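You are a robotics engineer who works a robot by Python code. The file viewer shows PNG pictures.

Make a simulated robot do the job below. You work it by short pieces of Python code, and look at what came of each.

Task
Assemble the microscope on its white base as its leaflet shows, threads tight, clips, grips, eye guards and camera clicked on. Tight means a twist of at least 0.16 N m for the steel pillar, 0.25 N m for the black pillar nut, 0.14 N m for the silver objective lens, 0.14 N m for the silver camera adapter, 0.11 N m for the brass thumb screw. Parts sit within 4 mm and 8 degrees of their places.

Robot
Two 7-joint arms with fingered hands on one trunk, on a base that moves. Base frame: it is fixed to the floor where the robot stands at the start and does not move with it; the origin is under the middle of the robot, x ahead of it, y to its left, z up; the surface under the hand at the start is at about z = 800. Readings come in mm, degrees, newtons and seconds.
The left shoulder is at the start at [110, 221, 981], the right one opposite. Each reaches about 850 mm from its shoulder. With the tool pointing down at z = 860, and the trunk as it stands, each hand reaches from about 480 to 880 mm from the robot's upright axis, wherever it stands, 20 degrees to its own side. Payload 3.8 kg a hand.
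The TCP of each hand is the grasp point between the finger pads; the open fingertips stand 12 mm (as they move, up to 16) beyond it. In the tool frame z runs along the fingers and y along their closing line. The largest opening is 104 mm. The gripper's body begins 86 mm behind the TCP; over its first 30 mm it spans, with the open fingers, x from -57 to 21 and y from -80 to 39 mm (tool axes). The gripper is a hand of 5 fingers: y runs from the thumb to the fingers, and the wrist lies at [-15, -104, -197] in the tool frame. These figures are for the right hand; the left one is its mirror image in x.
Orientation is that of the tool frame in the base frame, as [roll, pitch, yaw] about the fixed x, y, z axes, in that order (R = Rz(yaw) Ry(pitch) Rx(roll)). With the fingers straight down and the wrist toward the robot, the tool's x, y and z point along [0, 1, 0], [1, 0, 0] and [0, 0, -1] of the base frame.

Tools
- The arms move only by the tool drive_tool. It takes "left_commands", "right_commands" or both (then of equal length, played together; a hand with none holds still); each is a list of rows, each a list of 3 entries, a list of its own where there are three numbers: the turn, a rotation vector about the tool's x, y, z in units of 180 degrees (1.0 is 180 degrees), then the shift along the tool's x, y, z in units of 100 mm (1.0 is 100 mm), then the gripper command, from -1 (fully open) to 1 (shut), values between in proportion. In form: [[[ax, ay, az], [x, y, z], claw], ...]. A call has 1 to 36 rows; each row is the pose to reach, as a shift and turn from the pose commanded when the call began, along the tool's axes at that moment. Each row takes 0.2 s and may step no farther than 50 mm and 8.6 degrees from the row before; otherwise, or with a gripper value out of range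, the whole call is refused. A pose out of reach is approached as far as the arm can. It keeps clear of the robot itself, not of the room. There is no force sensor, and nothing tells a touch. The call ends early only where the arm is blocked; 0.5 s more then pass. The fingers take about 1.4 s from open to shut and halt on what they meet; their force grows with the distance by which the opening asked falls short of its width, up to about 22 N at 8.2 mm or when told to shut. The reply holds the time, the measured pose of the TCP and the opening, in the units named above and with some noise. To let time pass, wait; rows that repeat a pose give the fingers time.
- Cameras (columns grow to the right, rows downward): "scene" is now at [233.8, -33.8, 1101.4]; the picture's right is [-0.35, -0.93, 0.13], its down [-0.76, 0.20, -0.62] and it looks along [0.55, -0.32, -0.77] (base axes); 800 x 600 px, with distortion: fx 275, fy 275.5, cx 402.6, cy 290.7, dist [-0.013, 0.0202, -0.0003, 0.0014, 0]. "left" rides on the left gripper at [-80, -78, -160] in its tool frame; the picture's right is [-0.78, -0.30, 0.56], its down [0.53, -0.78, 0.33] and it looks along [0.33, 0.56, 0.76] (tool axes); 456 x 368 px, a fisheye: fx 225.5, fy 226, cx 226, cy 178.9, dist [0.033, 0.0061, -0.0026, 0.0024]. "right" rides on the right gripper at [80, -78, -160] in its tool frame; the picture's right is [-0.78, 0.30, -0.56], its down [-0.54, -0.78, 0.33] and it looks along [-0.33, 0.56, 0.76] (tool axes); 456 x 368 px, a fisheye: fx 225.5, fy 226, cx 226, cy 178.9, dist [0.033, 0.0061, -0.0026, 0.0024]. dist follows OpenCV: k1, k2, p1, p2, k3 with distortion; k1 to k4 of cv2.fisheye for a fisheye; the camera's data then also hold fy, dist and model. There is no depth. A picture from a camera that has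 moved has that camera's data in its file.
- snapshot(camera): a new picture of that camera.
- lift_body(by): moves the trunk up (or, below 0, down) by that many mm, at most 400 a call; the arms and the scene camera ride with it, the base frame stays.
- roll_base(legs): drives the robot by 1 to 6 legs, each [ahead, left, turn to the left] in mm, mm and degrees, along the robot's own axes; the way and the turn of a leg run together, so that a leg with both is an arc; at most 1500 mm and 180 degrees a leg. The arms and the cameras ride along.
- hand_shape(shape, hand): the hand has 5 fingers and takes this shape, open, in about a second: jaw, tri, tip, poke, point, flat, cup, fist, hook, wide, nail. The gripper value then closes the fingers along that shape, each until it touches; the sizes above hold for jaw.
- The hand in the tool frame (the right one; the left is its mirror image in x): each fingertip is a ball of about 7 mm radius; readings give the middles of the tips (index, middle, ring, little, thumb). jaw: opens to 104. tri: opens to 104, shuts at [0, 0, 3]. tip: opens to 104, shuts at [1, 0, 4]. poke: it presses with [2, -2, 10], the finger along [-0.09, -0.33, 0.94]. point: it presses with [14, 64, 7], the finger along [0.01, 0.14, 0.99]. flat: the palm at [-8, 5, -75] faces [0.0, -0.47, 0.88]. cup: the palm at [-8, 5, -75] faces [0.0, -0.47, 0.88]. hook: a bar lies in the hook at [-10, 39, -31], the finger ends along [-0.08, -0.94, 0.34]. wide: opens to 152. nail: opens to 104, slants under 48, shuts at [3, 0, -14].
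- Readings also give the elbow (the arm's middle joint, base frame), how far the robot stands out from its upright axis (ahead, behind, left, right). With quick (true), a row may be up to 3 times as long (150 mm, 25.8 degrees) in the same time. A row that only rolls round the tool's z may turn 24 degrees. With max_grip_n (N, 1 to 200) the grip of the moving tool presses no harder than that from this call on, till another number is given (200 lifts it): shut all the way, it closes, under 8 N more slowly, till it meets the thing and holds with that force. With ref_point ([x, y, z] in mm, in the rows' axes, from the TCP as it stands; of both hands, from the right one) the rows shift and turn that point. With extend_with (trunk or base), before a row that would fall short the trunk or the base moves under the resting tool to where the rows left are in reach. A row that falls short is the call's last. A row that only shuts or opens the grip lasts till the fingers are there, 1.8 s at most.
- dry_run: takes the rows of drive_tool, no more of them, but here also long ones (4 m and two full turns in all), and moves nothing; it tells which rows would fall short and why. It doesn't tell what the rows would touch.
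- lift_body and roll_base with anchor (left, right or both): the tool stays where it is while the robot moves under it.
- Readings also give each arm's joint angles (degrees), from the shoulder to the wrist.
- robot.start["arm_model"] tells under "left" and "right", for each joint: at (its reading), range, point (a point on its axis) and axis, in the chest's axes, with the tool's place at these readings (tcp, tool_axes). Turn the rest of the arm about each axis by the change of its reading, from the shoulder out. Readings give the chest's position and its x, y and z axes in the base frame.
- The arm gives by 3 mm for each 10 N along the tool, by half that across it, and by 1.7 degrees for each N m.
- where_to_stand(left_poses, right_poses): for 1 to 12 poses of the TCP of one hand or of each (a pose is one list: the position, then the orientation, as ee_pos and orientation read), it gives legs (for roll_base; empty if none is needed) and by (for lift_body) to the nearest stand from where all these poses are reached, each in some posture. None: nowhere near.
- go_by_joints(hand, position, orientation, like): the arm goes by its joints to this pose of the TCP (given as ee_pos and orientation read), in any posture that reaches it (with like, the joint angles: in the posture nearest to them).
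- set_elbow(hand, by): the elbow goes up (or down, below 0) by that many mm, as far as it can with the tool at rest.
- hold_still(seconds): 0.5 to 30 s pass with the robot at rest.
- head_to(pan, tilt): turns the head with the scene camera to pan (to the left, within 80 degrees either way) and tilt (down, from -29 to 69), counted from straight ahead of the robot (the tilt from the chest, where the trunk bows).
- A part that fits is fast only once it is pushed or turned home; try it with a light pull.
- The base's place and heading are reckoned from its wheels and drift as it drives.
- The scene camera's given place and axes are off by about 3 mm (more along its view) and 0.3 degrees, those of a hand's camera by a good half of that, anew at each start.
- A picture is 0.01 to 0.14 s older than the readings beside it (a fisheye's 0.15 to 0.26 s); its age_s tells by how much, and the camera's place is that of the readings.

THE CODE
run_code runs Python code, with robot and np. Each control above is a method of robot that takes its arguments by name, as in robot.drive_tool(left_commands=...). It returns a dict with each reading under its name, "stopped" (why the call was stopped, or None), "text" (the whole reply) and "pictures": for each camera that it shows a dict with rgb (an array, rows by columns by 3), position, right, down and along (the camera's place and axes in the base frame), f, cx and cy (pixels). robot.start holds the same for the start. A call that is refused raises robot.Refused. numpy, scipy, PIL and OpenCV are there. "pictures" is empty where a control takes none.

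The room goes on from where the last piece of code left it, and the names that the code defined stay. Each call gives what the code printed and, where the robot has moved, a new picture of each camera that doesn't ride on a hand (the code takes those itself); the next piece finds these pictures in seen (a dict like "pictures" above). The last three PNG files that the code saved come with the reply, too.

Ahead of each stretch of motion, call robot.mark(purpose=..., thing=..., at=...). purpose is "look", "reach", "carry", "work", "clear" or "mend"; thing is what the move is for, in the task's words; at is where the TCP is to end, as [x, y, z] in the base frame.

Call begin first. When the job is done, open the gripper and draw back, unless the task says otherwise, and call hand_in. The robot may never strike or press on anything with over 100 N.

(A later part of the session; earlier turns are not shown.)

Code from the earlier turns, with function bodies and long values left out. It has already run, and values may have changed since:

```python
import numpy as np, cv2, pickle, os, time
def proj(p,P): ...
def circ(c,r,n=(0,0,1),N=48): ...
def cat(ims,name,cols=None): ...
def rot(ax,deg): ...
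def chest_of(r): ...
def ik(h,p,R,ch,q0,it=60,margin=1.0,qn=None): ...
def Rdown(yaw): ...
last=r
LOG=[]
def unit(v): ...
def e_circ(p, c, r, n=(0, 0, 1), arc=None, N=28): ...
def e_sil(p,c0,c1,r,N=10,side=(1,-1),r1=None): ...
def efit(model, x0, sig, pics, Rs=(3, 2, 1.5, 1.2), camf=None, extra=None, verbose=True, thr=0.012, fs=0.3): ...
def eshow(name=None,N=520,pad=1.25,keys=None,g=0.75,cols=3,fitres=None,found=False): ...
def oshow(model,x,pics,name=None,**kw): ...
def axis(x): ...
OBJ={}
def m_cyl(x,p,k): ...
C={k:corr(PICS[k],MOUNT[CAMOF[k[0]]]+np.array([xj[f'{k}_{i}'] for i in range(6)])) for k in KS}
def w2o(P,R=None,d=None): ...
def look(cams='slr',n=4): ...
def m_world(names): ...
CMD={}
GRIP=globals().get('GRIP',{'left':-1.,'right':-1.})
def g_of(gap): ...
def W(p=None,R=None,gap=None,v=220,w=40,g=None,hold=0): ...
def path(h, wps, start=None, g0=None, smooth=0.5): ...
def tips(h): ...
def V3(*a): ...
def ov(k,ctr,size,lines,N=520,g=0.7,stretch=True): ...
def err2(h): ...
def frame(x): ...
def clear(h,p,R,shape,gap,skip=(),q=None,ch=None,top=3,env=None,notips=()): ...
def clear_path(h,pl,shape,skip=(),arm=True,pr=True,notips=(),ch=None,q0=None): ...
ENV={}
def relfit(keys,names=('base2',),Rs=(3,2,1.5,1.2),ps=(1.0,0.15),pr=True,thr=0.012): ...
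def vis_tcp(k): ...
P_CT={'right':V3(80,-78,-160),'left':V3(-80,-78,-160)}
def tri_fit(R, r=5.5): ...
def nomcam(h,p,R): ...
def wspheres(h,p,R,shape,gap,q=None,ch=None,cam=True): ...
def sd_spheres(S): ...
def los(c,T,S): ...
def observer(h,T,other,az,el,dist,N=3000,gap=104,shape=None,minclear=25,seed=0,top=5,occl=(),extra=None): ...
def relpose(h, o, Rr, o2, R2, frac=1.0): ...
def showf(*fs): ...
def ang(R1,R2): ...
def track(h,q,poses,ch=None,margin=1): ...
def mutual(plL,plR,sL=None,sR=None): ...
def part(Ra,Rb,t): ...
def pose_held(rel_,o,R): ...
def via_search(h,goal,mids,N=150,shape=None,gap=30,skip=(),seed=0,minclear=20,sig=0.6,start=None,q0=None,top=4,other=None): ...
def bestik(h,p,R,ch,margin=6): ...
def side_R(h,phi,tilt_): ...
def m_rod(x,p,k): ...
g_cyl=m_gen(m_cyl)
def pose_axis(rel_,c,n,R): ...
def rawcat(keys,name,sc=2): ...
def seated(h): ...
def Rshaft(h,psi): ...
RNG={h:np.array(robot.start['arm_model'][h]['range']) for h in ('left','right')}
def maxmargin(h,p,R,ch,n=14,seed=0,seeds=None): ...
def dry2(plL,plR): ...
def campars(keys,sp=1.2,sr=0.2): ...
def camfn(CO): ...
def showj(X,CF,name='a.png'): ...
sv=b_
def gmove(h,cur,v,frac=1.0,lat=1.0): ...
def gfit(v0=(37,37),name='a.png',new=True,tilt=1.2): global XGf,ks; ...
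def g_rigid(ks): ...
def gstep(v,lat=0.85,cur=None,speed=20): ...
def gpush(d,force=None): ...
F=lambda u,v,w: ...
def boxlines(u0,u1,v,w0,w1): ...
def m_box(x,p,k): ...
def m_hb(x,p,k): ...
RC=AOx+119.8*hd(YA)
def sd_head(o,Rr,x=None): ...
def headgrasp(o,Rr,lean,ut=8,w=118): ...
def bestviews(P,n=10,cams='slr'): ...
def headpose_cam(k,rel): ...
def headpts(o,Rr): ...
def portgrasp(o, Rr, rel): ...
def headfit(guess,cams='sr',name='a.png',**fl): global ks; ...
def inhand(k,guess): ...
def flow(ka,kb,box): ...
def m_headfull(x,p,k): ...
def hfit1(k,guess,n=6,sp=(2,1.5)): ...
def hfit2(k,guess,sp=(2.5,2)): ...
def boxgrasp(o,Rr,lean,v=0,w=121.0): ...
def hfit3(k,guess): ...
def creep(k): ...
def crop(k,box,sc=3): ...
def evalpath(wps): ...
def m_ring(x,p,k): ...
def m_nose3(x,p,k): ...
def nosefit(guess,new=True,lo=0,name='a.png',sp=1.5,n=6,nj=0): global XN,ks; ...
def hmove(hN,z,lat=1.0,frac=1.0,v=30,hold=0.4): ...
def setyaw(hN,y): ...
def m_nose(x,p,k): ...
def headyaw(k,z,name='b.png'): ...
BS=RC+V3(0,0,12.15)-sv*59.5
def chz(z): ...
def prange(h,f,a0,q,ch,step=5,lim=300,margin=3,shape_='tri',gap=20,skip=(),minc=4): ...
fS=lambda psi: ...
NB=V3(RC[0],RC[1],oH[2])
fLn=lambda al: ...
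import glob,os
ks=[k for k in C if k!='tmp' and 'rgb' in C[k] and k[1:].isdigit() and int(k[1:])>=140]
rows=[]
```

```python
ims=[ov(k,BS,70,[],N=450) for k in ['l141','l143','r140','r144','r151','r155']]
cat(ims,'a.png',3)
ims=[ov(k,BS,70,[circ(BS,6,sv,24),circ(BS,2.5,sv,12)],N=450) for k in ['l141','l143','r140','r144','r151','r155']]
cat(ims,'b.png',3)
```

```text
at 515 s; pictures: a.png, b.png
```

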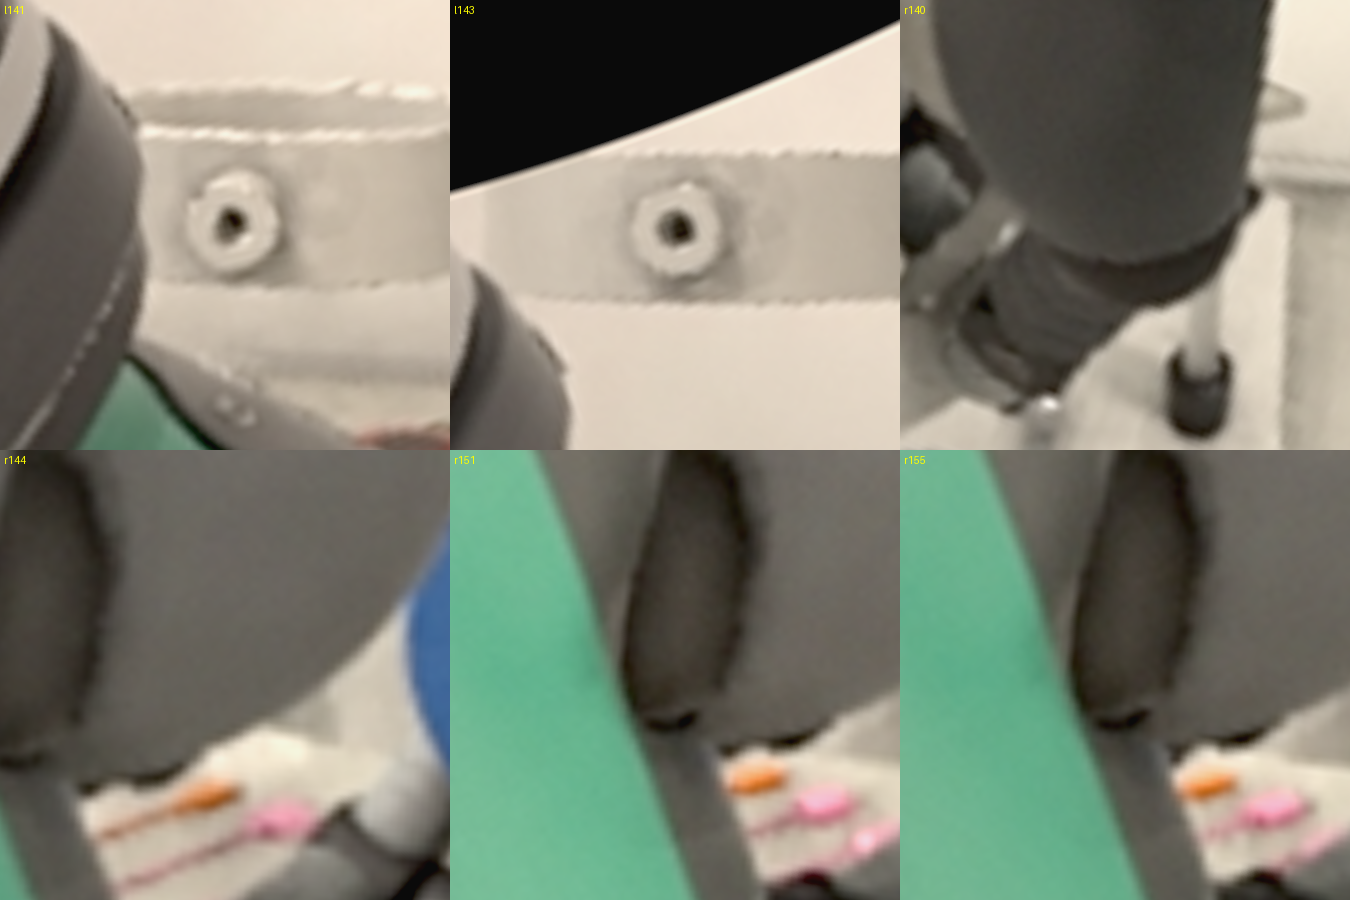

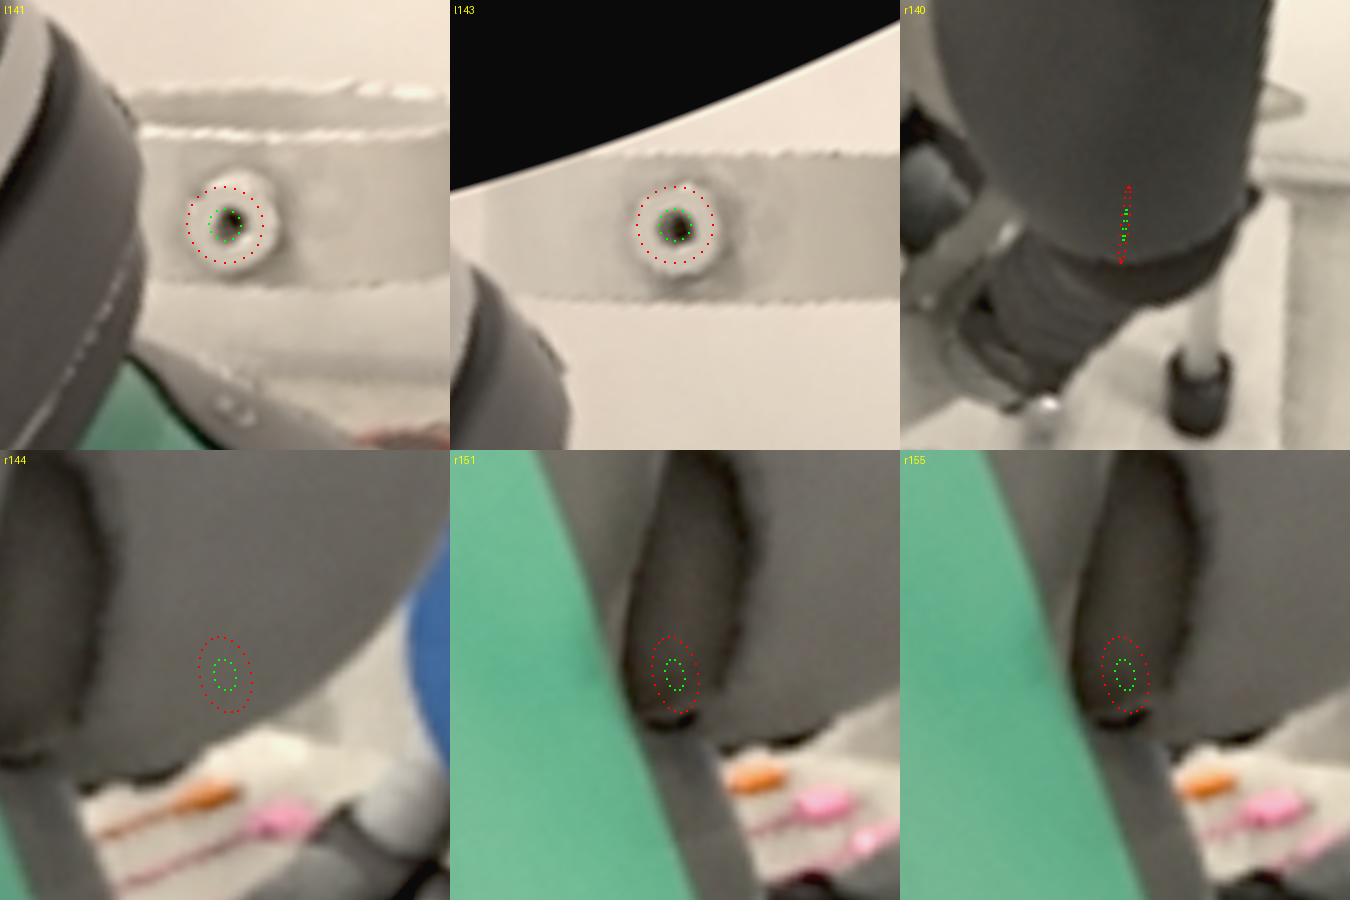

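```python
for f in [observer,los,nomcam,clear,wspheres,chz,prange,via_search,bestik,maxmargin]: showf(f)
```

```text
observer (h, T, other, az, el, dist, N=3000, gap=104, shape=None, minclear=25, seed=0, top=5, occl=(), extra=None) :: rng=np.random.default_rng(seed); if_true(shape)>100; shape; @100; shape=SHAPE[h]; out=[]; env=dict(ENV,other=sd_spheres(other)); chn=chest_of(last); q0=np.array(last[(h+'_joint angles')]); p0=CMD[h]#0; R0=#1; T=np.array(T,float); @342; i=next(range(N)); a=np.radians(rng.uniform(*az)); e=np.radians(rng.uniform(*el)); d=rng.uniform(*dist); c=(T+(d*V3((np.cos(e)*np.cos(a)),(np.cos(e)*np.sin(a)),np.sin(e)))); if_false(los(c,T,other)<1)>794; >342; @794; if_false({@12; o=next(.0); YIELD_VALUE; ENV[o](np.linspace(c,T,40)[:-2]).min()<2; >12; @138; .0; return None; CALL_INTRINSIC_1}(occl()))>852; >342; @852; uv=V3(rng.uniform(40,416),rng.uniform(35,335)); pc=nomcam(h,np.zeros(3),np.eye(3)); if_false(np.hypot(*(uv-[226,179]))>205)>1104; >342; @1104; v=ray(pc,uv); R=((rot(unit((T-c)),rng.uniform(-60,60))@align((R0@v),(T-c)))@R0); p=(c-(R@P_CT[h])); if_false(los(c,T,wspheres(h,p,R,shape,gap,cam=False))<14)>1344; >342; @1344; cl=clear(h,p,R,shape,gap,env=env,top=1)[0]; if_false(cl[0]<minclear)>1402; >342; @1402; if_false(extra)>1742; >1744; @1742; @1744; ((((np.linalg.norm((p-p0))/150)+(np.degrees(np.linalg.norm(rvec((R@R0.T))))/40))+(d/100))+(np.degrees(e)/15))(((extra(p,R)+0),p,R,uv,np.degrees(a),np.degrees(e),d)); >342; @1854; out.append; out.sort(key={return o[0]}); res=[]; @1904; o=next(out[:150]); app chn; app q0; app 80; CALL_INTRINSIC_1; q=ik(*[h]+w2o(o[1],o[2]),{'margin',4})#0; e=#1; if_false(e>0.5)>2008; >1904; @2008; cl=clear(h,o[1],o[2],shape,gap,env=env,q=q,top=1)[0]; if_false(cl[0]<minclear)>2078; >1904; @2078; res.append(o); print((len(res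)-1),round(o[0],2),o[1].round(),'z',o[2][(:,2)].round(2),'y',o[2][(:,1)].round(2),'uv',o[3].round(),'az el d',np.round(o[4:]),cl); if_true(len(res)>=top)>2454; >1904; @2454; out[:150]; return res; @2460; any; return res 

los (c, T, S) :: d=(T-c); t=np.clip((((S[(:,:3)]-c)@d)/(d@d)),0,1); return float((np.linalg.norm(((c+(t[(:,None)]*d))-S[(:,:3)]),axis=1)-S[(:,3)]).min()) 

nomcam (h, p, R) :: Rc=(R@R_CT[h]); return dict(position=(p+(R@P_CT[h])),right=Rc[(:,0)],down=Rc[(:,1)],along=Rc[(:,2)],f=225.5,fy=226,cx=226,cy=178.9,dist=np.array([]+(0.033, 0.0061, -0.0026, 0.0024)),model='fisheye') 

clear (h, p, R, shape, gap, skip=(), q=None, ch=None, top=3, env=None, notips=()) :: S=hand_spheres(h,shape,gap)#0; N=#1; P=((S[(:,:3)]@R.T)+p); r=S[(:,3)]; if_none(q)>506; if_true(ch)>164; ch; @164; t=fk(h,q,chest_of(last),True)#0; Rt=#1; J=#2; AX=#3; if_not_none(ch)>214; >216; @214; @216; A=np.array(chain([J[1],J[3],J[4],J[5]],[]+(55, 62, 38, 30),5)); P=np.vstack([P,A[(:,:3)]]); r=np.r_[(r,A[(:,3)])]; N=np.r_[(N,(['arm']*len(A)))]; @506; o=[]; if_true(env)>538; env; @538; @568; nm=next(ENV.items())#0; f=#1; if_false(nm in skip)>596; >568; @596; d=(f(P)-r); if_false(nm in notips)>736; d=np.where(np.char.startswith(N,'tip'),1000.0,d); @736; i=d.argmin(); o.append((round(float(d[i]),1),nm,str(N[i]))); >568; @880; ENV.items(); return sorted(o)[:top] 

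wspheres (h, p, R, shape, gap, q=None, ch=None, cam=True) :: S=hand_spheres(h,shape,gap)#0; N=#1; if_true(cam)>58; S=S[N!='cam']; @58; S=np.c_[(((S[(:,:3)]@R.T)+p),S[(:,3)])]; if_none(q)>382; if_true(ch)>228; ch; @228; t=fk(h,q,chest_of(last),True)#0; Rt=#1; J=#2; AX=#3; if_not_none(ch)>274; >276; @274; @276; S=np.vstack([S,chain([J[1],J[3],J[4],J[5]],[]+(55, 62, 38, 30),6)]); @382; return S 

chz (z) :: ch=chest_of(last); return (V3((ch[0][0]+10),(ch[0][1]-9),z),ch[1]) 

prange (h, f, a0, q, ch, step=5, lim=300, margin=3, shape_='tri', gap=20, skip=(), minc=4) :: out=[]; @16; s=next((-step,step)); qq=q.copy(); a=a0; why='lim'; if_false(abs((a-a0))<lim)>314; @94; p=f((a+s))#0; R=#1; app ch; app qq; CALL_INTRINSIC_1; q2=ik(*[h]+w2o(p,R),dict('it', 'margin')['40', 'margin'])#0; e=#1; if_false(e>0.5)>204; why='ik'; >314; @204; c=clear(h,p,R,shape_,gap,q=q2,ch=ch,skip=skip,top=1)[0]; if_false(c[0]<minc)>264; why=c; >314; @264; qq=q2; a=(a+=s); if_false(abs((a-a0))<lim)>314; >94; @314; out.append((a,qq.round().astype(int).tolist(),why)); >16; @450; (-step,step); return out 

via_search (h, goal, mids, N=150, shape=None, gap=30, skip=(), seed=0, minclear=20, sig=0.6, start=None, q0=None, top=4, other=None) :: rng=np.random.default_rng(seed); if_true(start)>96; start; @96; start=CMD[h]; if_not_none(q0)>164; >166; @164; @166; out=[]; ch=chest_of(last); env=dict(ENV); if_none(other)>266; env['other']=sd_spheres(other); @266; cands=[]; @292; i=next(range(N)); Rm_=(Rot.from_rotvec(((rng.normal(size=3)*sig)*i>0)).as_matrix()@part(start[1],goal[1],0.5)); pm=np.array(mids[(i%len(mids))],float); cands.append(((ang(Rm_,start[1])+ang(Rm_,goal[1])),pm,Rm_)); >292; @636; range(N); cands.sort(key={return t[0]}); @676; c=next(cands)#0; pm=#1; Rm_=#2; ps=(slerp_path(start,(pm,Rm_),6)+slerp_path((pm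,Rm_),goal,6)); q=q0; ok=True; w=(1000000000.0,); mq=1000000000.0; @774; p=next(ps)#0; R=#1; app ch; app q; CALL_INTRINSIC_1; q=ik(*[h]+w2o(p,R),dict('it', 'margin')['40', '2'])#0; e=#1; if_false(e>1)>872; ok=False; ps; >1006; @872; if_true(shape)>922; shape; @922; cl=clear(h,p,R,SHAPE[h],gap,q=q,skip=skip,top=1,env=env)[0]; if_false(cl[0]<w[0])>972; w=cl; @972; if_true(w[0]<minclear)>994; >774; @994; ok=False; cands; >1006; @1002; np.array(last[(h+'_joint angles')]); @1006; if_true(ok)>1024; >676; @1024; out.append((pm,Rm_)); print((len(out)-1),round(c),pm,'z',Rm_[(:,2)].round(2),'y',Rm_[(:,1)].round(2),q.round(),w); if_true(len(out)>=top)>1294; >676; @1294; return out; @1300; return out 

bestik (h, p, R, ch, margin=6) :: b=(1000000000.0, None); @24; s=next(SEEDS[h]); app ch; app s; CALL_INTRINSIC_1; q=ik(*[h]+w2o(p,R),dict('it', 'margin')['70', 'margin'])#0; e=#1; if_false(e<b[0])>114; b=(e,q); @114; if_true(e<0.3)>130; >24; @130; SEEDS[h]; return b; @136; return b 

maxmargin (h, p, R, ch, n=14, seed=0, seeds=None) :: rng=np.random.default_rng(seed); out=[]; if_none(seeds)>98; >288; @98; @164; i=next(range(n)); app rng.uniform((RNG[h][(:,0)]+20),(RNG[h][(:,1)]-20)); >164; @276; range(n); @288; S=(list(SEEDS[h])+[]); @294; s=next(S); app ch; app s; CALL_INTRINSIC_1; q=ik(*[h]+w2o(p,R),dict('it', 'margin')['60', '1'])#0; e=#1; if_false(e>0.5)>380; >294; @380; m=marg(h,q); if_false(m<45)>542; @416; app ch; app q; CALL_INTRINSIC_1; q2=ik(*[h]+w2o(p,R),dict('it', 'margin')['40', '(m+3)'])#0; e=#1; if_false(e>0.5)>498; >542; @498; q=q2; m=marg(h,q); if_false(m<45)>542; >416; @542; out.append((round(m),q.round().astype(int).tolist())); >294; @696; S; out.sort(reverse=True); res=[]; @738; m=next(out)#0; q=#1; if_true({@12; m2=next(.0)#0; q2=#1; YIELD_VALUE; np.abs((np.array(q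)-np.array(q2))).max()>60; >12; @188; .0; return None; CALL_INTRINSIC_1}(res()))>806; >738; @806; res.append((m,q)); >738; @848; all; return res[:3]; list(seeds); i=out
at 515 s; pictures: none, as the robot has not moved
```

```python
print(last['chest position'],last['chest axes'],last['stands out'],last['trunk travel left (down, up)'])
for l in LOG[-400:]:
    pass
print(chest_of(last))
SC=V3(567.2,-183.4,823.2)
pS=BS-sv*24
for z in (1255,1285,1315,1345):
    ch=chz(z)
    m=maxmargin('right',pS,Rshaft('right',60),ch)
    print(z,m)
    if m:
        q=np.array(m[0][1],float)
        print('   ',prange('right',lambda a:(pS,Rshaft('right',a)),60,q,ch,gap=30,skip=('tboss',)))
    for yw in (-90,-60,-30,0,30):
        print('   pick',yw,maxmargin('right',SC+V3(0,0,3),Rdown(yw),ch,n=4)[:1])
```

```text
[240.8, 176.8, 1374.3] [[0.7261, -0.6875, -0.001], [0.6875, 0.7261, -0.0004], [0.001, -0.0003, 1.0]] [382.0, 389.0, 550.0, 356.0] [-444.0, 12.0]
(array([ 240.8,  176.8, 1374.3]), array([[ 0.73,  0.69,  0.  ],
       [-0.69,  0.73, -0.  ],
       [-0.  , -0.  ,  1.  ]]))
1255 [(24, [62, 27, -115, 120, -33, -50, -148]), (24, [5, 26, -63, 120, -13, -30, 145]), (22, [-26, -1, -36, 120, 24, -34, 73])]
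    [(-240, [63, 15, -131, 100, 103, 75, 21], 'lim'), (190, [40, 20, -92, 76, -156, -68, -169], 'ik')]
   pick -90 [(28, [81, 10, -119, 88, 54, -86, 139])]
   pick -60 [(37, [72, 24, -110, 99, 31, -78, 111])]
   pick -30 [(40, [70, 34, -107, 104, 26, -57, 83])]
   pick 0 [(44, [51, 40, -81, 100, 42, -44, 26])]
   pick 30 [(50, [66, 38, -97, 90, 88, -35, -28])]
1285 [(29, [-21, 6, -39, 115, 24, -27, 80]), (28, [60, 26, -117, 116, -38, -49, -144]), (28, [2, 25, -61, 116, -14, -25, 144])]
    [(-75, [4, -20, -11, 86, 63, -111, 168], 'ik'), (360, [36, 32, -77, 115, -127, 40, -13], 'lim')]
   pick -90 [(29, [76, 9, -118, 84, 49, -85, 138])]
   pick -60 [(39, [67, 23, -108, 95, 26, -76, 110])]
   pick -30 [(45, [39, 33, -74, 99, 14, -61, 61])]
   pick 0 [(48, [62, 38, -99, 96, 40, -34, 38])]
   pick 30 [(47, [65, 36, -100, 85, 90, -31, -32])]
1315 [(34, [-5, 21, -55, 110, -7, -18, 130]), (29, [54, 26, -115, 110, -44, -47, -143]), (28, [54, 26, -116, 110, 136, 47, 38])]
    [(-115, [39, 14, -81, 63, 160, -75, 169], 'ik'), (360, [10, 21, -53, 111, -131, 54, -36], 'lim')]
   pick -90 [(30, [70, 8, -117, 79, 45, -83, 136])]
   pick -60 [(41, [62, 22, -106, 90, 22, -74, 110])]
   pick -30 [(49, [37, 31, -76, 95, 12, -57, 62])]
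   pick 0 [(53, [48, 36, -86, 91, 38, -36, 27])]
   pick 30 [(48, [62, 33, -99, 80, 92, -29, -36])]
1345 [(40, [-6, 19, -54, 104, -9, -13, 131]), (35, [36, 28, -99, 104, 129, 35, 29]), (32, [49, 25, -113, 104, -49, -44, -140])]
    [(-120, [36, 9, -79, 51, 160, -82, 169], 'ik'), (360, [10, 21, -54, 106, -129, 50, -40], 'lim')]
   pick -90 [(30, [59, 9, -107, 73, 33, -85, 130])]
   pick -60 [(43, [57, 20, -104, 85, 18, -71, 108])]
   pick -30 [(52, [36, 29, -77, 89, 9, -53, 63])]
   pick 0 [(57, [48, 34, -88, 85, 37, -32, 28])]
   pick 30 [(46, [59, 30, -101, 74, 97, -26, -42])]
at 515 s; pictures: none, as the robot has not moved
```

```python
ch=chest_of(last)
m=maxmargin('right',pS,Rshaft('right',60),ch); print(m)
for mm in m:
    q=np.array(mm[1],float)
    print('   ',prange('right',lambda a:(pS,Rshaft('right',a)),60,q,ch,gap=30,skip=('tboss',)))
for yw in (-90,-60,-47,-30,0,30):
    print('   pick',yw,maxmargin('right',SC+V3(0,0,3),Rdown(yw),ch,n=4)[:1])
LP=V3(383,-201,808)
for yw in (-120,-90,-60,-47,-30,0,30):
    print('   lens',yw,maxmargin('right',LP,Rdown(yw),ch,n=4)[:1])
print(RNG['right'])
```

```text
[(41, [19, 26, -81, 97, 123, 22, 22]), (40, [-3, 17, -55, 97, -9, -8, 132]), (36, [45, 24, -111, 97, -55, -39, -136])]
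    [(-130, [38, -14, -75, 6, 161, -104, 169], 'ik'), (180, [31, -8, -96, 17, 27, 96, 24], 'ik')]
    [(-130, [38, -14, -75, 6, 161, -104, 169], 'ik'), (180, [22, -13, -29, 17, -40, 97, 33], 'ik')]
    [(-130, [46, -11, -139, 17, 45, 101, -18], 'ik'), (180, [36, -10, -126, 17, -123, -99, -159], 'ik')]
   pick -90 [(29, [39, 6, -78, 62, 6, -84, 113])]
   pick -60 [(40, [52, 17, -101, 75, 16, -67, 106])]
   pick -47 [(44, [54, 21, -103, 79, 14, -58, 98])]
   pick -30 [(48, [51, 26, -99, 80, 14, -45, 80])]
   pick 0 [(52, [49, 29, -92, 76, 40, -26, 26])]
   pick 30 [(48, [54, 25, -97, 63, 103, -28, -53])]
   lens -120 [(28, [60, 25, -119, 88, -136, 87, -15])]
   lens -90 [(36, [-7, 20, -37, 98, -27, -79, 92])]
   lens -60 [(41, [17, 46, -74, 103, -9, -65, 98])]
   lens -47 [(40, [19, 50, -76, 104, -9, -55, 89])]
   lens -30 [(40, [46, 53, -107, 104, -9, -42, 96])]
   lens 0 [(45, [45, 57, -102, 99, 8, -16, 54])]
   lens 30 [(54, [5, 44, -40, 90, -105, 45, 116])]
[[ -66.  170.]
 [ -23.  147.]
 [-147.  147.]
 [   2.  144.]
 [-164.  164.]
 [-115.  115.]
 [-172.  172.]]
at 515 s; pictures: none, as the robot has not moved
```

```python
ch=chest_of(last)
q=np.array([-3,17,-55,97,-9,-8,132.])
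oth=[]
for psi in range(-110,161,30):
    qq,e=ik('right',*w2o(pS,Rshaft('right',psi)),ch,q,80,margin=2)
    oth.append(wspheres('right',pS,Rshaft('right',psi),'tri',30,q=qq))
    print(psi,qq.round(),round(e,1),clear('right',pS,Rshaft('right',psi),'tri',34,q=qq,top=3))
OTH=np.vstack(oth)
showf(side_R); showf(fLn)
res=observer('left',BS-sv*3,OTH,(112,150),(-8,22),(130,230),N=2500,gap=52,minclear=22,top=8,occl=('head','lampL','lampR'))
```

```text
-110 [ 31.   0. -59.  38. 135. -90. 165.] 0.1 [(18.2, 'holder', 'cam'), (19.9, 'tboss', 'tipM'), (23.7, 'arm', 'tipM')]
-80 [ 30.  10. -62.  60. 121. -76. 154.] 0.0 [(19.9, 'tboss', 'tipM'), (23.6, 'arm', 'tipM'), (31.5, 'head', 'tipM')]
-50 [ 29.  18. -65.  79. 104. -60. 146.] 0.0 [(19.9, 'tboss', 'tipM'), (23.6, 'arm', 'tipM'), (30.0, 'head', 'tipT')]
-20 [ 28.  24. -69.  93.  81. -44. 144.] 0.1 [(19.9, 'tboss', 'tipM'), (23.6, 'arm', 'tipM'), (28.2, 'head', 'tipT')]
10 [ 22.  26. -71. 101.  46. -32. 147.] 0.0 [(19.9, 'tboss', 'tipM'), (23.6, 'arm', 'tipM'), (27.9, 'head', 'tipT')]
40 [  8.  23. -64. 101.  10. -21. 142.] 0.0 [(19.9, 'tboss', 'tipM'), (23.7, 'arm', 'tipM'), (29.4, 'head', 'tipT')]
70 [ -8.  13. -49.  93. -18.   0. 127.] 0.0 [(19.9, 'tboss', 'tipM'), (23.8, 'arm', 'tipM'), (31.6, 'head', 'tipT')]
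100 [-14.  -0. -34.  79. -33.  31. 105.] 0.0 [(19.9, 'tboss', 'tipM'), (23.8, 'arm', 'tipM'), (29.8, 'head', 'tipI')]
130 [ -7.  -7. -27.  61. -37.  59.  80.] 0.0 [(19.9, 'tboss', 'tipM'), (23.9, 'arm', 'tipM'), (27.8, 'head', 'tipI')]
160 [  8. -10. -24.  38. -40.  83.  54.] 0.0 [(13.7, 'riser', 'wrist'), (19.9, 'tboss', 'tipM'), (21.7, 'desk', 'wrist')]
side_R (h, phi, tilt_) :: z=hd(phi,-tilt_); if_false(h=='left')>52; >54; @52; @54; y=phi((90+-90)); return Ryz(y,z) 

<lambda> (al) :: return ((NB-V3(0,0,12)),side_R('left',(al-180),-4)) 

0 4.62 [437.  89. 940.] z [-0.06 -0.87  0.49] y [ 0.06 -0.49 -0.87] uv [411. 115.] az el d [116.  -8. 213.] (22.1, 'other', 'tipM')
1 5.11 [ 462.   96. 1045.] z [ 0.32 -0.65  0.69] y [-0.34 -0.75 -0.56] uv [396. 104.] az el d [120.  -6. 210.] (27.9, 'other', 'tipI')
2 5.16 [463. 102. 918.] z [ 0.21 -0.97  0.12] y [-0.19 -0.17 -0.97] uv [405. 226.] az el d [114.  -2. 229.] (50.5, 'other', 'tipT')
3 5.32 [452.  92. 951.] z [ 0.08 -0.97  0.23] y [-0.12 -0.23 -0.97] uv [409. 160.] az el d [114.   4. 213.] (33.0, 'other', 'tipM')
4 5.39 [471.  98. 984.] z [ 0.26 -0.97 -0.05] y [-0.92 -0.23 -0.31] uv [360. 316.] az el d [113.  -6. 224.] (33.4, 'other', 'tipM')
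5 5.6 [467.  96. 878.] z [-0.01 -1.    0.03] y [ 0.53 -0.04 -0.85] uv [397. 118.] az el d [123.   4. 219.] (23.1, 'desk', 'middle')
6 5.75 [449.  99. 989.] z [ 0.14 -0.93  0.34] y [-0.15 -0.36 -0.92] uv [390. 131.] az el d [115.   6. 230.] (31.6, 'other', 'tipM')
7 5.9 [458. 117. 911.] z [-0.14 -0.98 -0.11] y [ 0.31  0.06 -0.95] uv [405. 122.] az el d [114.  17. 208.] (63.5, 'other', 'tipT')
at 515 s; pictures: none, as the robot has not moved
```

```python
envO=dict(ENV,other=sd_spheres(OTH))
qL=np.array(last['left_joint angles'],float)
out=[]
rng=np.random.default_rng(0)
for i in range(30000):
    phi=rng.uniform(-130,0); tl=rng.uniform(-10,35); rl=rng.uniform(-40,40)
    R=side_R('left',phi,tl); R=rot(R[:,2],rl)@R
    a=np.radians(rng.uniform(108,150)); e=np.radians(rng.uniform(-5,25)); d=rng.uniform(130,235)
    c=BS+d*V3(np.cos(e)*np.cos(a),np.cos(e)*np.sin(a),np.sin(e))
    p=c-R@P_CT['left']
    cam=nomcam('left',p,R)
    if (BS-c)@cam['along']<0.5*d: continue
    uv=proj(cam,BS[None])[0]
    if not(35<uv[0]<420 and 30<uv[1]<338 and np.hypot(uv[0]-226,uv[1]-179)<205): continue
    if los(c,BS-sv*3,wspheres('left',p,R,'tri',52,cam=False))<12: continue
    if los(c,BS-sv*3,OTH)<1: continue
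    cl=clear('left',p,R,'tri',52,env=envO,top=1)[0]
    if cl[0]<20: continue
    out.append((d/100+np.degrees(e)/25+ang(R,CMD['left'][1])/80+np.linalg.norm(p-CMD['left'][0])/300,p,R,uv,np.degrees(a),np.degrees(e),d,phi,tl,rl,cl))
out.sort(key=lambda o:o[0]); print(len(out))
res=[]
for o in out[:80]:
    q,e=ik('left',*w2o(o[1],o[2]),ch,qL,80,margin=4)
    if e>0.5: continue
    cl=clear('left',o[1],o[2],'tri',52,env=envO,q=q,top=1)[0]
    if cl[0]<20: continue
    res.append(o); print(len(res)-1,round(o[0],2),o[1].round(),o[3].round(),np.round(o[4:10]),cl,q.round())
    if len(res)>=12: break
```

```text
1834
0 3.49 [688. 159. 890.] [403. 207.] [141.  -5. 144. -38.  10.  28.] (25.1, 'desk', 'wrist') [  -6.   35.  -62.   78.  -78.  -99. -164.]
1 3.55 [677. 151. 877.] [396. 192.] [138.  -5. 155. -44.  13.  25.] (20.3, 'base', 'little') [  -4.   38.  -69.   79.  -75.  -97. -161.]
2 3.55 [704. 147. 897.] [401. 201.] [130.  -5. 147. -49.  12.  33.] (28.4, 'desk', 'wrist') [   3.   44.  -77.   79.  -77.  -97. -163.]
3 3.56 [709. 149. 889.] [417. 235.] [128.  -1. 137. -46.  11.  23.] (30.3, 'base', 'little') [   6.   43.  -80.   81.  -67.  -99. -156.]
4 3.57 [692. 164. 884.] [417. 246.] [138.  -0. 138. -35.  10.  18.] (24.4, 'base', 'little') [  -5.   35.  -63.   80.  -71. -100. -158.]
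5 3.6 [690. 143. 876.] [405. 218.] [133.   2. 137. -47.  16.  18.] (20.2, 'base', 'little') [  -4.   41.  -68.   85.  -71.  -91. -160.]
6 3.61 [687. 140. 895.] [378. 240.] [139.  -2. 146. -43.   4.  17.] (25.5, 'head', 'index') [  14.   37.  -92.   77.  -58. -110. -146.]
7 3.62 [694. 136. 883.] [396. 229.] [125.  -1. 151. -54.   9.  17.] (20.2, 'lampL', 'tipI') [  24.   42. -109.   80.  -54. -105. -143.]
8 3.65 [685. 156. 898.] [382. 276.] [141.  -2. 148. -34.  -1.  11.] (22.6, 'base', 'little') [   5.   33.  -77.   75.  -62. -111. -143.]
9 3.67 [693. 153. 887.] [402. 188.] [136.   5. 132. -43.  24.  32.] (28.3, 'arm', 'index') [  24.   46. -107.   91.  -49. -107. -167.]
10 3.68 [682. 157. 885.] [395. 263.] [144.   4. 133. -31.  10.  11.] (21.5, 'base', 'little') [  -5.   32.  -62.   82.  -67. -102. -155.]
11 3.68 [679. 132. 877.] [381. 207.] [141.   7. 130. -45.  18.  16.] (22.1, 'base', 'little') [  -8.   38.  -61.   88.  -72.  -89. -165.]
at 515 s; pictures: none, as the robot has not moved
```

```python
c2=[o for o in out if o[10][0]>38 and abs(o[9])<20]
c2.sort(key=lambda o:o[6]/60+abs(o[9])/40+abs(o[7]+150)/80+abs(o[4]-132)/40+abs(o[5])/25)
res=[]
for o in c2[:120]:
    q,e=ik('left',*w2o(o[1],o[2]),ch,qL,80,margin=6)
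    if e>0.5: continue
    cl=clear('left',o[1],o[2],'tri',52,env=envO,q=q,top=1)[0]
    if cl[0]<30: continue
    res.append(o); print(len(res)-1,round(o[0],2),o[1].round(),o[3].round(),np.round(o[4:10]),cl,q.round())
    if len(res)>=14: break
```

```text
0 4.61 [482. 105. 884.] [208.  49.] [ 129.   13.  226. -119.   20.   -3.] (38.5, 'base', 'little') [ -31.   53.  -45.  102. -132.  -33. -127.]
1 4.63 [468.  97. 883.] [217.  35.] [ 133.   14.  227. -116.   18.   -9.] (43.7, 'desk', 'little') [ -33.   51.  -45.  104. -124.  -32. -130.]
2 4.64 [511. 139. 878.] [220.  56.] [ 122.   18.  222. -126.   32.   -3.] (38.7, 'base', 'tipM') [ -31.   65.  -43.  108. -126.  -26. -134.]
3 4.86 [473. 121. 899.] [180.  56.] [ 126.   18.  235. -128.   23.   -2.] (42.8, 'other', 'index') [ -29.   62.  -48.  107. -136.  -31. -124.]
4 4.37 [643. 168. 886.] [387. 244.] [135.  23. 161. -45.  30.   5.] (40.3, 'head', 'thumb') [  -4.   50.  -73.  107.  -51.  -96. -165.]
5 4.59 [494. 110. 883.] [246.  51.] [ 131.   20.  213. -114.   25.  -14.] (39.3, 'base', 'tipM') [ -44.   49.  -30.  111. -111.  -20. -144.]
6 4.36 [623. 178. 878.] [392. 215.] [129.  17. 195. -57.  28.   2.] (40.2, 'base', 'tipM') [ -12.   54.  -70.  106.  -61.  -85. -160.]
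7 4.31 [637. 179. 883.] [401. 238.] [137.  20. 166. -42.  30.   8.] (46.0, 'base', 'little') [  -3.   48.  -75.  105.  -50. -100. -165.]
8 4.45 [608. 151. 880.] [369. 199.] [142.  24. 172. -51.  33.  -0.] (39.4, 'head', 'index') [   0.   49.  -80.  109.  -48.  -96. -165.]
9 4.13 [630. 188. 883.] [397. 278.] [148.   7. 178. -25.  12.   5.] (39.3, 'base', 'little') [ -11.   30.  -62.   87.  -63. -109. -152.]
10 4.23 [635. 197. 893.] [384. 300.] [142.   7. 194. -28.   6.   3.] (41.1, 'head', 'tipT') [ -12.   32.  -62.   87.  -66. -109. -146.]
11 4.34 [628. 202. 879.] [416. 243.] [133.  14. 195. -42.  26.   7.] (44.1, 'base', 'tipM') [ -20.   45.  -59.  102.  -64.  -93. -163.]
12 4.31 [622. 196. 881.] [404. 269.] [140.  12. 192. -33.  19.   3.] (43.2, 'desk', 'little') [ -13.   38.  -64.   96.  -61. -104. -154.]
13 4.36 [628. 180. 892.] [371. 232.] [130.   8. 219. -55.  13.   8.] (38.9, 'base', 'little') [  17.   48. -109.   94.  -55. -109. -143.]
at 515 s; pictures: none, as the robot has not moved
```

```python
for f in [tri_fit,tips,pose_axis,pose_held,relpose,m_cyl,g_cyl,m_rod,m_world,efit,e_circ,e_sil,eshow,oshow,axis,frame,vis_tcp,err2,seated]: showf(f)
print(OBJ['screw'],OBJ['holder'])
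```

```text
tri_fit (R, r=5.5) :: f={g=v#0; ox=#1; oy=#2; hy=((g/2)+7); B=((np.array([(8.7,hy,4.2),(-8.7,hy,4),(0,(-hy-1),3)])@R.T)+V3(ox,oy,0)); return (np.hypot(B[(:,0)],B[(:,1)])-(r+7))}; g=least_squares(f,[(2*r),0,0]).x#0; ox=#1; oy=#2; hy=((g/2)+7); B=(np.array([(8.7,hy,4.2),(-8.7,hy,4),(0,(-hy-1),3)])@R.T); return (g,V3(ox,oy,-B[(:,2)].mean()),(B[(:,2)]-B[(:,2)].mean())) 

tips (h) :: return np.array(last[(h+'_fingertips')],float) 

pose_axis (rel_, c, n, R) :: R2=(align((R@rel_[1]),n)@R); return ((np.array(c,float)-(R2@rel_[0])),R2) 

pose_held (rel_, o, R) :: Rt=(R@rel_[1].T); return ((o-(Rt@rel_[0])),Rt) 

relpose (h, o, Rr, o2, R2, frac=1.0) :: p=CMD[h]#0; R=#1; Q=Rot.from_rotvec((frac*rvec((R2@Rr.T)))).as_matrix(); return ((np.array(o2,float)+(Q@(p-o))),(Q@R)) 

m_cyl (x, p, k) :: n=axis(x); c=np.array([x['x'],x['y'],x['z']]); h=x['h']; r=x['r']; E=[e_circ(p,(c+(n*h)),r,n,arc='far'),e_circ(p,c,r,n,arc='near')]; ns=int(x.get('ns',4)); if_false(ns)>308; E.append(e_sil(p,(c+(n*2)),(c+(n*(h-2))),r,N=ns)); @308; return E 

m (x, p, k) :: o0=x['F']#0; R0=#1; R=(Rot.from_rotvec(np.radians([x['a'],x['b'],x['c']])).as_matrix()@R0); o=(o0+V3(x['dx'],x['dy'],x['dz'])); pl=dict(p,position=(R.T@(p['position']-o))); E=model(dict(x,x=0,y=0,z=0,yaw=0,tx=0,ty=0),pl,k); @320; P=next(E)#0; T=#1; app (((P@R.T)+o),(T@R.T)); >320; @396; E; return [] 

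m_rod (x, p, k) :: on={return x.get((s+k),x.get((s+k[0]),x.get(s,d)))}; n=axis(x); c=V3(x['x'],x['y'],x['z']); E=[]; a=on('rng')#0; b=#1; if_false(b>a)>252; E.append(e_sil(p,(c+(n*a)),(c+(n*b)),x['r'],N=int(on('N',14)),side=on('side',(1, -1)))); @252; if_false(on('bot',0))>354; E.append(e_circ(p,c,x['r'],n,arc=on('botarc',(-55, 55)),N=14)); @354; if_false(on('top',0))>474; E.append(e_circ(p,(c+(n*x['h'])),x['r'],n,arc=on('toparc','far'),N=20)); @474; if_false(on('bore',0))>580; E.append(e_circ(p,(c+(n*x['h'])),x['ri'],n,N=16)); @580; return E 

m_world (names) :: model={E=[]; @12; n=next(names); E=(E+=OBJ[n][0](OBJ[n][1],p,k)); >12; @84; names; return E}; return model 

efit (model, x0, sig, pics, Rs=(3, 2, 1.5, 1.2), camf=None, extra=None, verbose=True, thr=0.012, fs=0.3) :: @44; k=next(x0); if_true(sig.get(k,0)>0)>96; >44; @96; app k; >44; @104; x0; free=[]; @158; k=next(free); app x0[k]; >158; @178; free; v0=np.array([],float); @250; k=next(free); app sig[k]; >250; @268; free; sg=np.array([],float); mk={return {}+x0+dict(zip(free,v))}; if_true(camf)>338; camf; @338; camf={return pics[k]}; pts={c=camf(x,k); E=model(x,c,k); @84; e=next(E); app e[0]; >84; @102; E; @162; e=next(E); app e[1]; >162; @180; E; return (c,np.vstack([]),np.vstack([]))}; v=v0.copy(); @390; k=next(pics); prep(pics[k]); >390; @428; pics; @436; R=next(Rs); x=mk(v); M={}; @466; k=next(pics); c=pts(x,k)#0; P=#1; T=#2; uv=proj(c,P); t=(proj(c,(P+(0.2*T)))-uv); t=(t/=(np.linalg.norm(t,axis=1,keepdims=True)+1e-12)); nr=np.stack([t[(:,1)],-t[(:,0)]],1); d=find_edges(pics[k],uv,nr,R,thr)#0; w=#1; M[k]=((uv+(d[(:,None)]*nr)),nr,w); >466; @798; pics; rs={x=mk(v); o={}; @28; k=next(pics); c=pts(x,k)#0; P=#1; T=#2; q=M[k]#0; nr=#1; w=#2; o[k]=(((proj(c,P)-q)*nr).sum(1)*w); >28; @150; pics; if_false(per)>172; return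 o; @172; r=np.concatenate(list(o.values())); f=max(fs,(R/5)); r=(((np.sign(r)*f)*np.sqrt(np.log1p(((r/f)**2))))/0.3); if_false(extra)>516; return np.r_[(r,((v-v0)/sg),extra(x))]; @516; return ?[(?,?,[])]}; s=least_squares(rs,v,x_scale=np.minimum(sg,1),max_nfev=15); v=s.x; >436; @926; Rs; x=mk(v); sd=np.sqrt(np.diag(np.linalg.pinv((s.jac.T@s.jac)))); if_false(verbose)>1634; ' '.join({@12; k=next(.0)#0; e=#1; FORMAT_SIMPLE; FORMAT_WITH_SPEC; FORMAT_WITH_SPEC; BUILD_STRING; YIELD_VALUE; '.2f'; >12; @60; e; return None; CALL_INTRINSIC_1}(zip(free,sd)())); o=rs(v,True); @1300; k=next(o); if_false(M[k][2]>0.any())>1606; >1608; @1606; @1608; MAP_ADD; >1300; @1616; (len(o[k]),round(float(np.median(np.abs(o[k][M[k][2]>0]))),2),None); {}(o,int(M[k][2]>0.sum())); @1634; STORE_ATTR; return x; (model,x,pics,camf,M); '  '; k=print; print; k=efit 

e_circ (p, c, r, n=(0, 0, 1), arc=None, N=28) :: n=unit(n); c=np.asarray(c,float); v=(p['position']-c); a=(v-(n*(v@n))); d=np.linalg.norm(a); a=(a/d); b=np.cross(n,a); lim=np.degrees(np.arccos(min(0.95,(r/max(d,1e-06))))); if_not_none(arc)>398; t=np.linspace(0,360,N,endpoint=False); >626; @398; if_false(arc=='near')>478; t=np.linspace((-lim+8),(lim-8),(N//2)); >626; @478; if_false(arc=='far')>562; t=np.linspace((lim+8),((360-lim)-8),(N//2)); >626; @562; t=np.linspace(arc[0],arc[1],(N//2)); @626; t=np.radians(t)[(:,None)]; return ((c+(r*((np.cos(t)*a)+(np.sin(t)*b)))),((-np.sin(t)*a)+(np.cos(t)*b))) 

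e_sil (p, c0, c1, r, N=10, side=(1, -1), r1=None) :: c0=np.asarray(c0,float); c1=np.asarray(c1,float); n=unit((c1-c0)); v=(p['position']-c0); a=(v-(n*(v@n))); d=np.linalg.norm(a); a=(a/=d); b=np.cross(n,a); if_not_none(r1)>286; >288; @286; @288; cs=min(0.98,(r/d)); sn=np.sqrt((1-(cs*cs))); @414; s=next(side); app np.linspace((c0+(r*((cs*a)+((s*sn)*b)))),(c1+(r1*((cs*a)+((s*sn)*b)))),N); >414; @530; side; P=np.vstack([]); return (P,np.tile(n,(len(P),1))); r 

eshow (name=None, N=520, pad=1.25, keys=None, g=0.75, cols=3, fitres=None, found=False) :: if_true(fitres)>50; fitres; @50; model=efit.last#0; x=#1; pics=#2; camf=#3; M=#4; ims=[]; if_true(keys)>84; keys; @84; @86; k=next(pics); c=camf(x,k); E=model(x,c,k); @170; e=next(E); app e[0]; >170; @190; E; P=np.vstack([]); d=(P-c['position']); d=(d/=np.linalg.norm(d,axis=1,keepdims=True)); ctr=((P.max(0)+P.min(0))/2); a=unit((ctr-c['position'])); fov=max(((2*np.degrees(np.arccos((d@a).min())))*pad),6); @580; e=next(E); app e[0]; >580; @600; E; q=vcam(c,ctr,fov,N,g=g,lines=[]); ImageDraw.Draw(q['im']).text((5, 5),k,fill=(255, 255, 0)); ims.append(q['im']); >86; @738; pics; if_false(name)>818; cat(ims,name,min(cols,len(ims))); @818; return ims 

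oshow (model, x, pics, name=None, **kw) :: return eshow(*(name),{'fitres',(model,x,pics,{return pics[k]},None)}+kw) 

axis (x) :: return unit([np.tan(np.radians(x.get('tx',0))),np.tan(np.radians(x.get('ty',0))),1]) 

frame (x) :: n=axis(x); t=np.radians(x['yaw']); a=V3(np.cos(t),np.sin(t),0); a=unit((a-(n*(a@n)))); return (V3(x['x'],x['y'],x['z']),np.array([a,np.cross(n,a),n]).T) 

vis_tcp (k) :: h=CAMOF[k[0]]; m=MOUNT[h]; Rc=orth(Rm(C[k])).T; Rn=(Rc@Rot.from_rotvec(np.radians(m[3:])).as_matrix().T); pn=(C[k]['position']-(Rn@m[:3])); R=(Rn@R_CT[h].T); return ((pn-(R@P_CT[h])),R) 

err2 (h) :: pp=snap(h); p=o2w(*tcp_from_cam(pp,h))#0; R=#1; e2=((p-CMD[h][0]),np.degrees(rvec((R@CMD[h][1].T)))); t=o2w(*fk(h,last[(h+'_joint angles')],chest_of(last)))#0; Rf=#1; e3=((t-CMD[h][0]),np.degrees(rvec((Rf@CMD[h][1].T)))); return (err(h),e2,e3) 

seated (h) :: t=tips(h); if_true(abs(t[4][0])>2.0)>140; abs(t[4][0])>2.0; @140; return (abs((t[0][0]+t[1][0]))/2)>2.0 

(<function m_cyl at 0x7f5cb87bf060>, {'x': np.float64(567.2374874535062), 'y': np.float64(-183.4019919952694), 'z': np.float64(818.833236237864), 'h': np.float64(8.82090994548617), 'r': np.float64(9.39381672227759), 'ns': 0}, {'x': 2, 'y': 2, 'z': 2, 'h': 2, 'r': 1}, ('s0', 's1', 's2', 's21', 's26', 'r0', 'r3', 'r4')) (<function m_holder at 0x7f5cb84c4ea0>, {'x': np.float64(512.9512064479932), 'y': np.float64(-168.39106989403825), 'z': np.float64(811.4104183727558), 'yaw': np.float64(132.73259580215264), 'L': np.float64(129.05329212037537), 'W': np.float64(92.19286121801942), 'h': np.float64(12.425776310523126)}, {'x': 2, 'y': 2, 'z': 1, 'yaw': 1, 'L': 2, 'W': 2, 'h': 1}, ('s0', 's1', 's2', 's21', 's26', 'r0', 'r3', 'r4'))
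at 515 s; pictures: none, as the robot has not moved
```

```python
RLo=side_R('left',-119,20); pLo=V3(482,105,886)
cam=nomcam('left',pLo,RLo); print(cam['position'],proj(cam,BS[None]),np.linalg.norm(cam['position']-BS),clear('left',pLo,RLo,'tri',52,env=envO))
p0,R0=CMD['right']
Rpk=Rdown(-10)
g,off,dz=tri_fit(Rpk,9.4); print(g,off,dz)
ppk=SC+off
pr=p0+V3(0,0,3.2)
plR=[(pr,R0,GRIP['right']),(pr,R0,g_of(84))]
plR+=path('right',[W(pr+V3(0,0,55),v=140),W(V3(600,0,1105),part(R0,Rpk,0.3),gap=70,v=260),W(V3(ppk[0],ppk[1]+25,960),Rpk,gap=44,v=260),W(ppk+V3(0,0,42),Rpk,gap=40,v=200,hold=0.3)],start=(pr,R0),g0=g_of(84))
plL=[(CMD['left'][0],CMD['left'][1],GRIP['left'])]*4+path('left',[W(pLo,RLo,v=110)])
clear_path('right',plR[2:],'tri'); clear_path('left',plL,'tri'); mutual(plL,plR); dry2(plL,plR)
for i in (1,2,3,4,5,6,7): print(i,plR[i][0].round(),clear('right',plR[i][0],plR[i][1],'tri',52*(1-plR[i][2]),top=2))
```

```text
[ 473.41  250.38 1015.9 ] [[201.07  53.78]] 229.9169147725159 [(39.1, 'other', 'index'), (39.2, 'base', 'little'), (48.9, 'desk', 'little')]
15.302158105854335 [-0.74  0.13  3.73] [-0.47 -0.27  0.73]
right clear [(3.9, 'head', 'tipT', 0), (30.1, 'leaflet', 'middle', 14), (34.5, 'screw', 'tipM', 14), (39.2, 'arm', 'tipM', 0), (46.5, 'holder', 'tipM', 14)] ik 0.0 rows 16
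left clear [(17.0, 'head', 'cam', 11), (32.8, 'arm', 'palm', 11), (39.2, 'base', 'little', 19), (48.9, 'desk', 'little', 19), (57.3, 'plate', 'middle', 11)] ik 119.4 rows 20
mutual (72.2, 1, (np.int64(21), np.int64(21)))
dry2: left hand would fall short: row 16, 17, 18, 19, 20 (row 16: joint 7 at its end (1 is at the shoulder); short by 12.0 mm and 9.0 degrees; another posture of the arm reaches the last pose; with extend_with the robot looks for a place from which the rows are in reach)
1 [ 660.  121. 1052.] [(2.3, 'head', 'tipT'), (33.3, 'arm', 'tipM')]
2 [ 660.  121. 1058.] [(3.9, 'head', 'tipT'), (39.2, 'arm', 'tipM')]
3 [ 660.  121. 1073.] [(5.1, 'head', 'tipT'), (53.9, 'arm', 'tipM')]
4 [ 656.  112. 1091.] [(10.0, 'head', 'tipT'), (69.0, 'nut', 'tipM')]
5 [ 644.   89. 1103.] [(13.8, 'head', 'tipT'), (76.9, 'nut', 'tipI')]
6 [ 625.   51. 1105.] [(42.8, 'head', 'tipT'), (84.1, 'nut', 'tipI')]
7 [ 608.    9. 1096.] [(70.1, 'head', 'tipI'), (95.3, 'nut', 'tipI')]
at 515 s; pictures: scene
```

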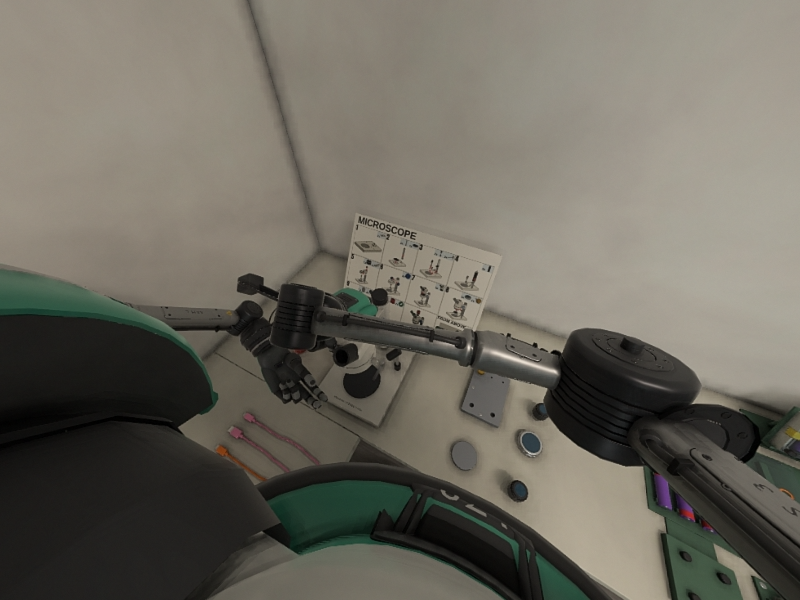

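```python
print(NB, RNG['left'])
for al in (35,60,90,120,150,180,195):
    p,R=fLn(al)
    print(al,maxmargin('left',p,R,ch,n=12),clear('left',p,R,'tip',52,top=2,skip=('head',)))
print(maxmargin('left',pLo,RLo,ch,n=16))
showf(track); showf(ik)
```

```text
[659.23 116.97 933.13] [[ -66.  170.]
 [ -23.  147.]
 [-147.  147.]
 [   2.  144.]
 [-164.  164.]
 [-115.  115.]
 [-172.  172.]]
35 [(34, [6, 43, -41, 49, -12, 81, 132]), (28, [40, 47, -119, 49, -136, -87, -70]), (28, [-1, 30, -7, 49, 136, -87, -37])] [(2.4, 'lampL', 'ring'), (20.0, 'arm', 'index')]
60 [(47, [8, 57, -75, 70, 43, 68, 98]), (45, [-21, 36, -13, 70, -11, 60, 126]), (40, [24, 58, -98, 70, -124, -73, -87])] [(19.9, 'arm', 'index'), (24.2, 'lampL', 'index')]
90 [(47, [-8, 53, -63, 85, 72, 68, 68]), (47, [-8, 53, -63, 85, -108, -68, -112]), (31, [-34, 8, 8, 85, -16, 46, 115])] [(19.9, 'arm', 'index'), (30.9, 'lampL', 'index')]
120 [(42, [-23, 32, -41, 88, 79, 73, 46]), (39, [-26, 29, -36, 88, -105, -70, -133])] [(19.8, 'arm', 'index'), (30.9, 'tboss', 'tipT')]
150 [(29, [-22, 6, -28, 80, 76, 84, 35]), (27, [-21, 6, -28, 79, -103, -85, -145])] [(19.8, 'arm', 'index'), (27.5, 'tboss', 'thumb')]
180 [(10, [-6, -11, -18, 60, -99, -105, -146]), (10, [-7, -13, -16, 60, 78, 103, 34])] [(19.8, 'arm', 'index'), (25.4, 'tboss', 'thumb')]
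195 [(3, [6, -20, -3, 45, 79, 112, 39]), (1, [6, -18, -8, 45, -97, -114, -141])] [(19.8, 'arm', 'index'), (25.9, 'lampR', 'thumb')]
[(43, [16, 61, -104, 101, 78, 56, 38]), (39, [-21, 58, -58, 102, -124, -40, -133]), (17, [-49, -4, 11, 102, -72, 50, 133])]
track (h, q, poses, ch=None, margin=1) :: if_true(ch)>48; ch; @48; ch=chest_of(last); emax=0; @68; x=next(poses); app x[:2]; >68; @86; poses; @96; p=next([])#0; R=#1; app ch; app q; CALL_INTRINSIC_1; q=ik(*[h]+w2o(p,R),dict('it', 'margin')['40', 'margin'])#0; e=#1; emax=max(emax,e); >96; @194; []; return (q,emax) 

ik (h, p, R, ch, q0, it=60, margin=1.0, qn=None) :: m=_AM[h]; lo=(m['rng'][(:,0)]+margin); hi=(m['rng'][(:,1)]-margin); q=np.clip(np.array(q0,float),lo,hi); @190; k=next(range(it)); t=fk(h,q,ch,True)#0; Rt=#1; P=#2; AX=#3; e=np.r_[(((p-t)/200),rvec((R@Rt.T)))]; if_false(np.abs(e).max()<0.0003)>410; range(it); >1140; @410; J=np.vstack([(np.cross(AX,(t-P)).T/200),AX.T]); w=np.ones(7); @610; rep=next(range(3)); Jw=(J*w); dq=(w*(Jw.T@np.linalg.solve(((Jw@Jw.T)+(0.001*np.eye(6))),e))); bad=((q<=(lo+1e-06)&dq<0)|(q>=(hi-1e-06)&dq>0)); if_true(bad.any())>898; range(3); >916; @898; w[bad]=0; >610; @912; @916; dq=np.degrees(dq); s=min(1,(15/max(np.abs(dq).max(),1e-09))); q=np.clip((q+(dq*s)),lo,hi); >190; @1136; @1140; return (q,((np.linalg.norm(e[:3])*200)+np.degrees(np.linalg.norm(e[3:]))))
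at 515 s; pictures: none, as the robot has not moved
```

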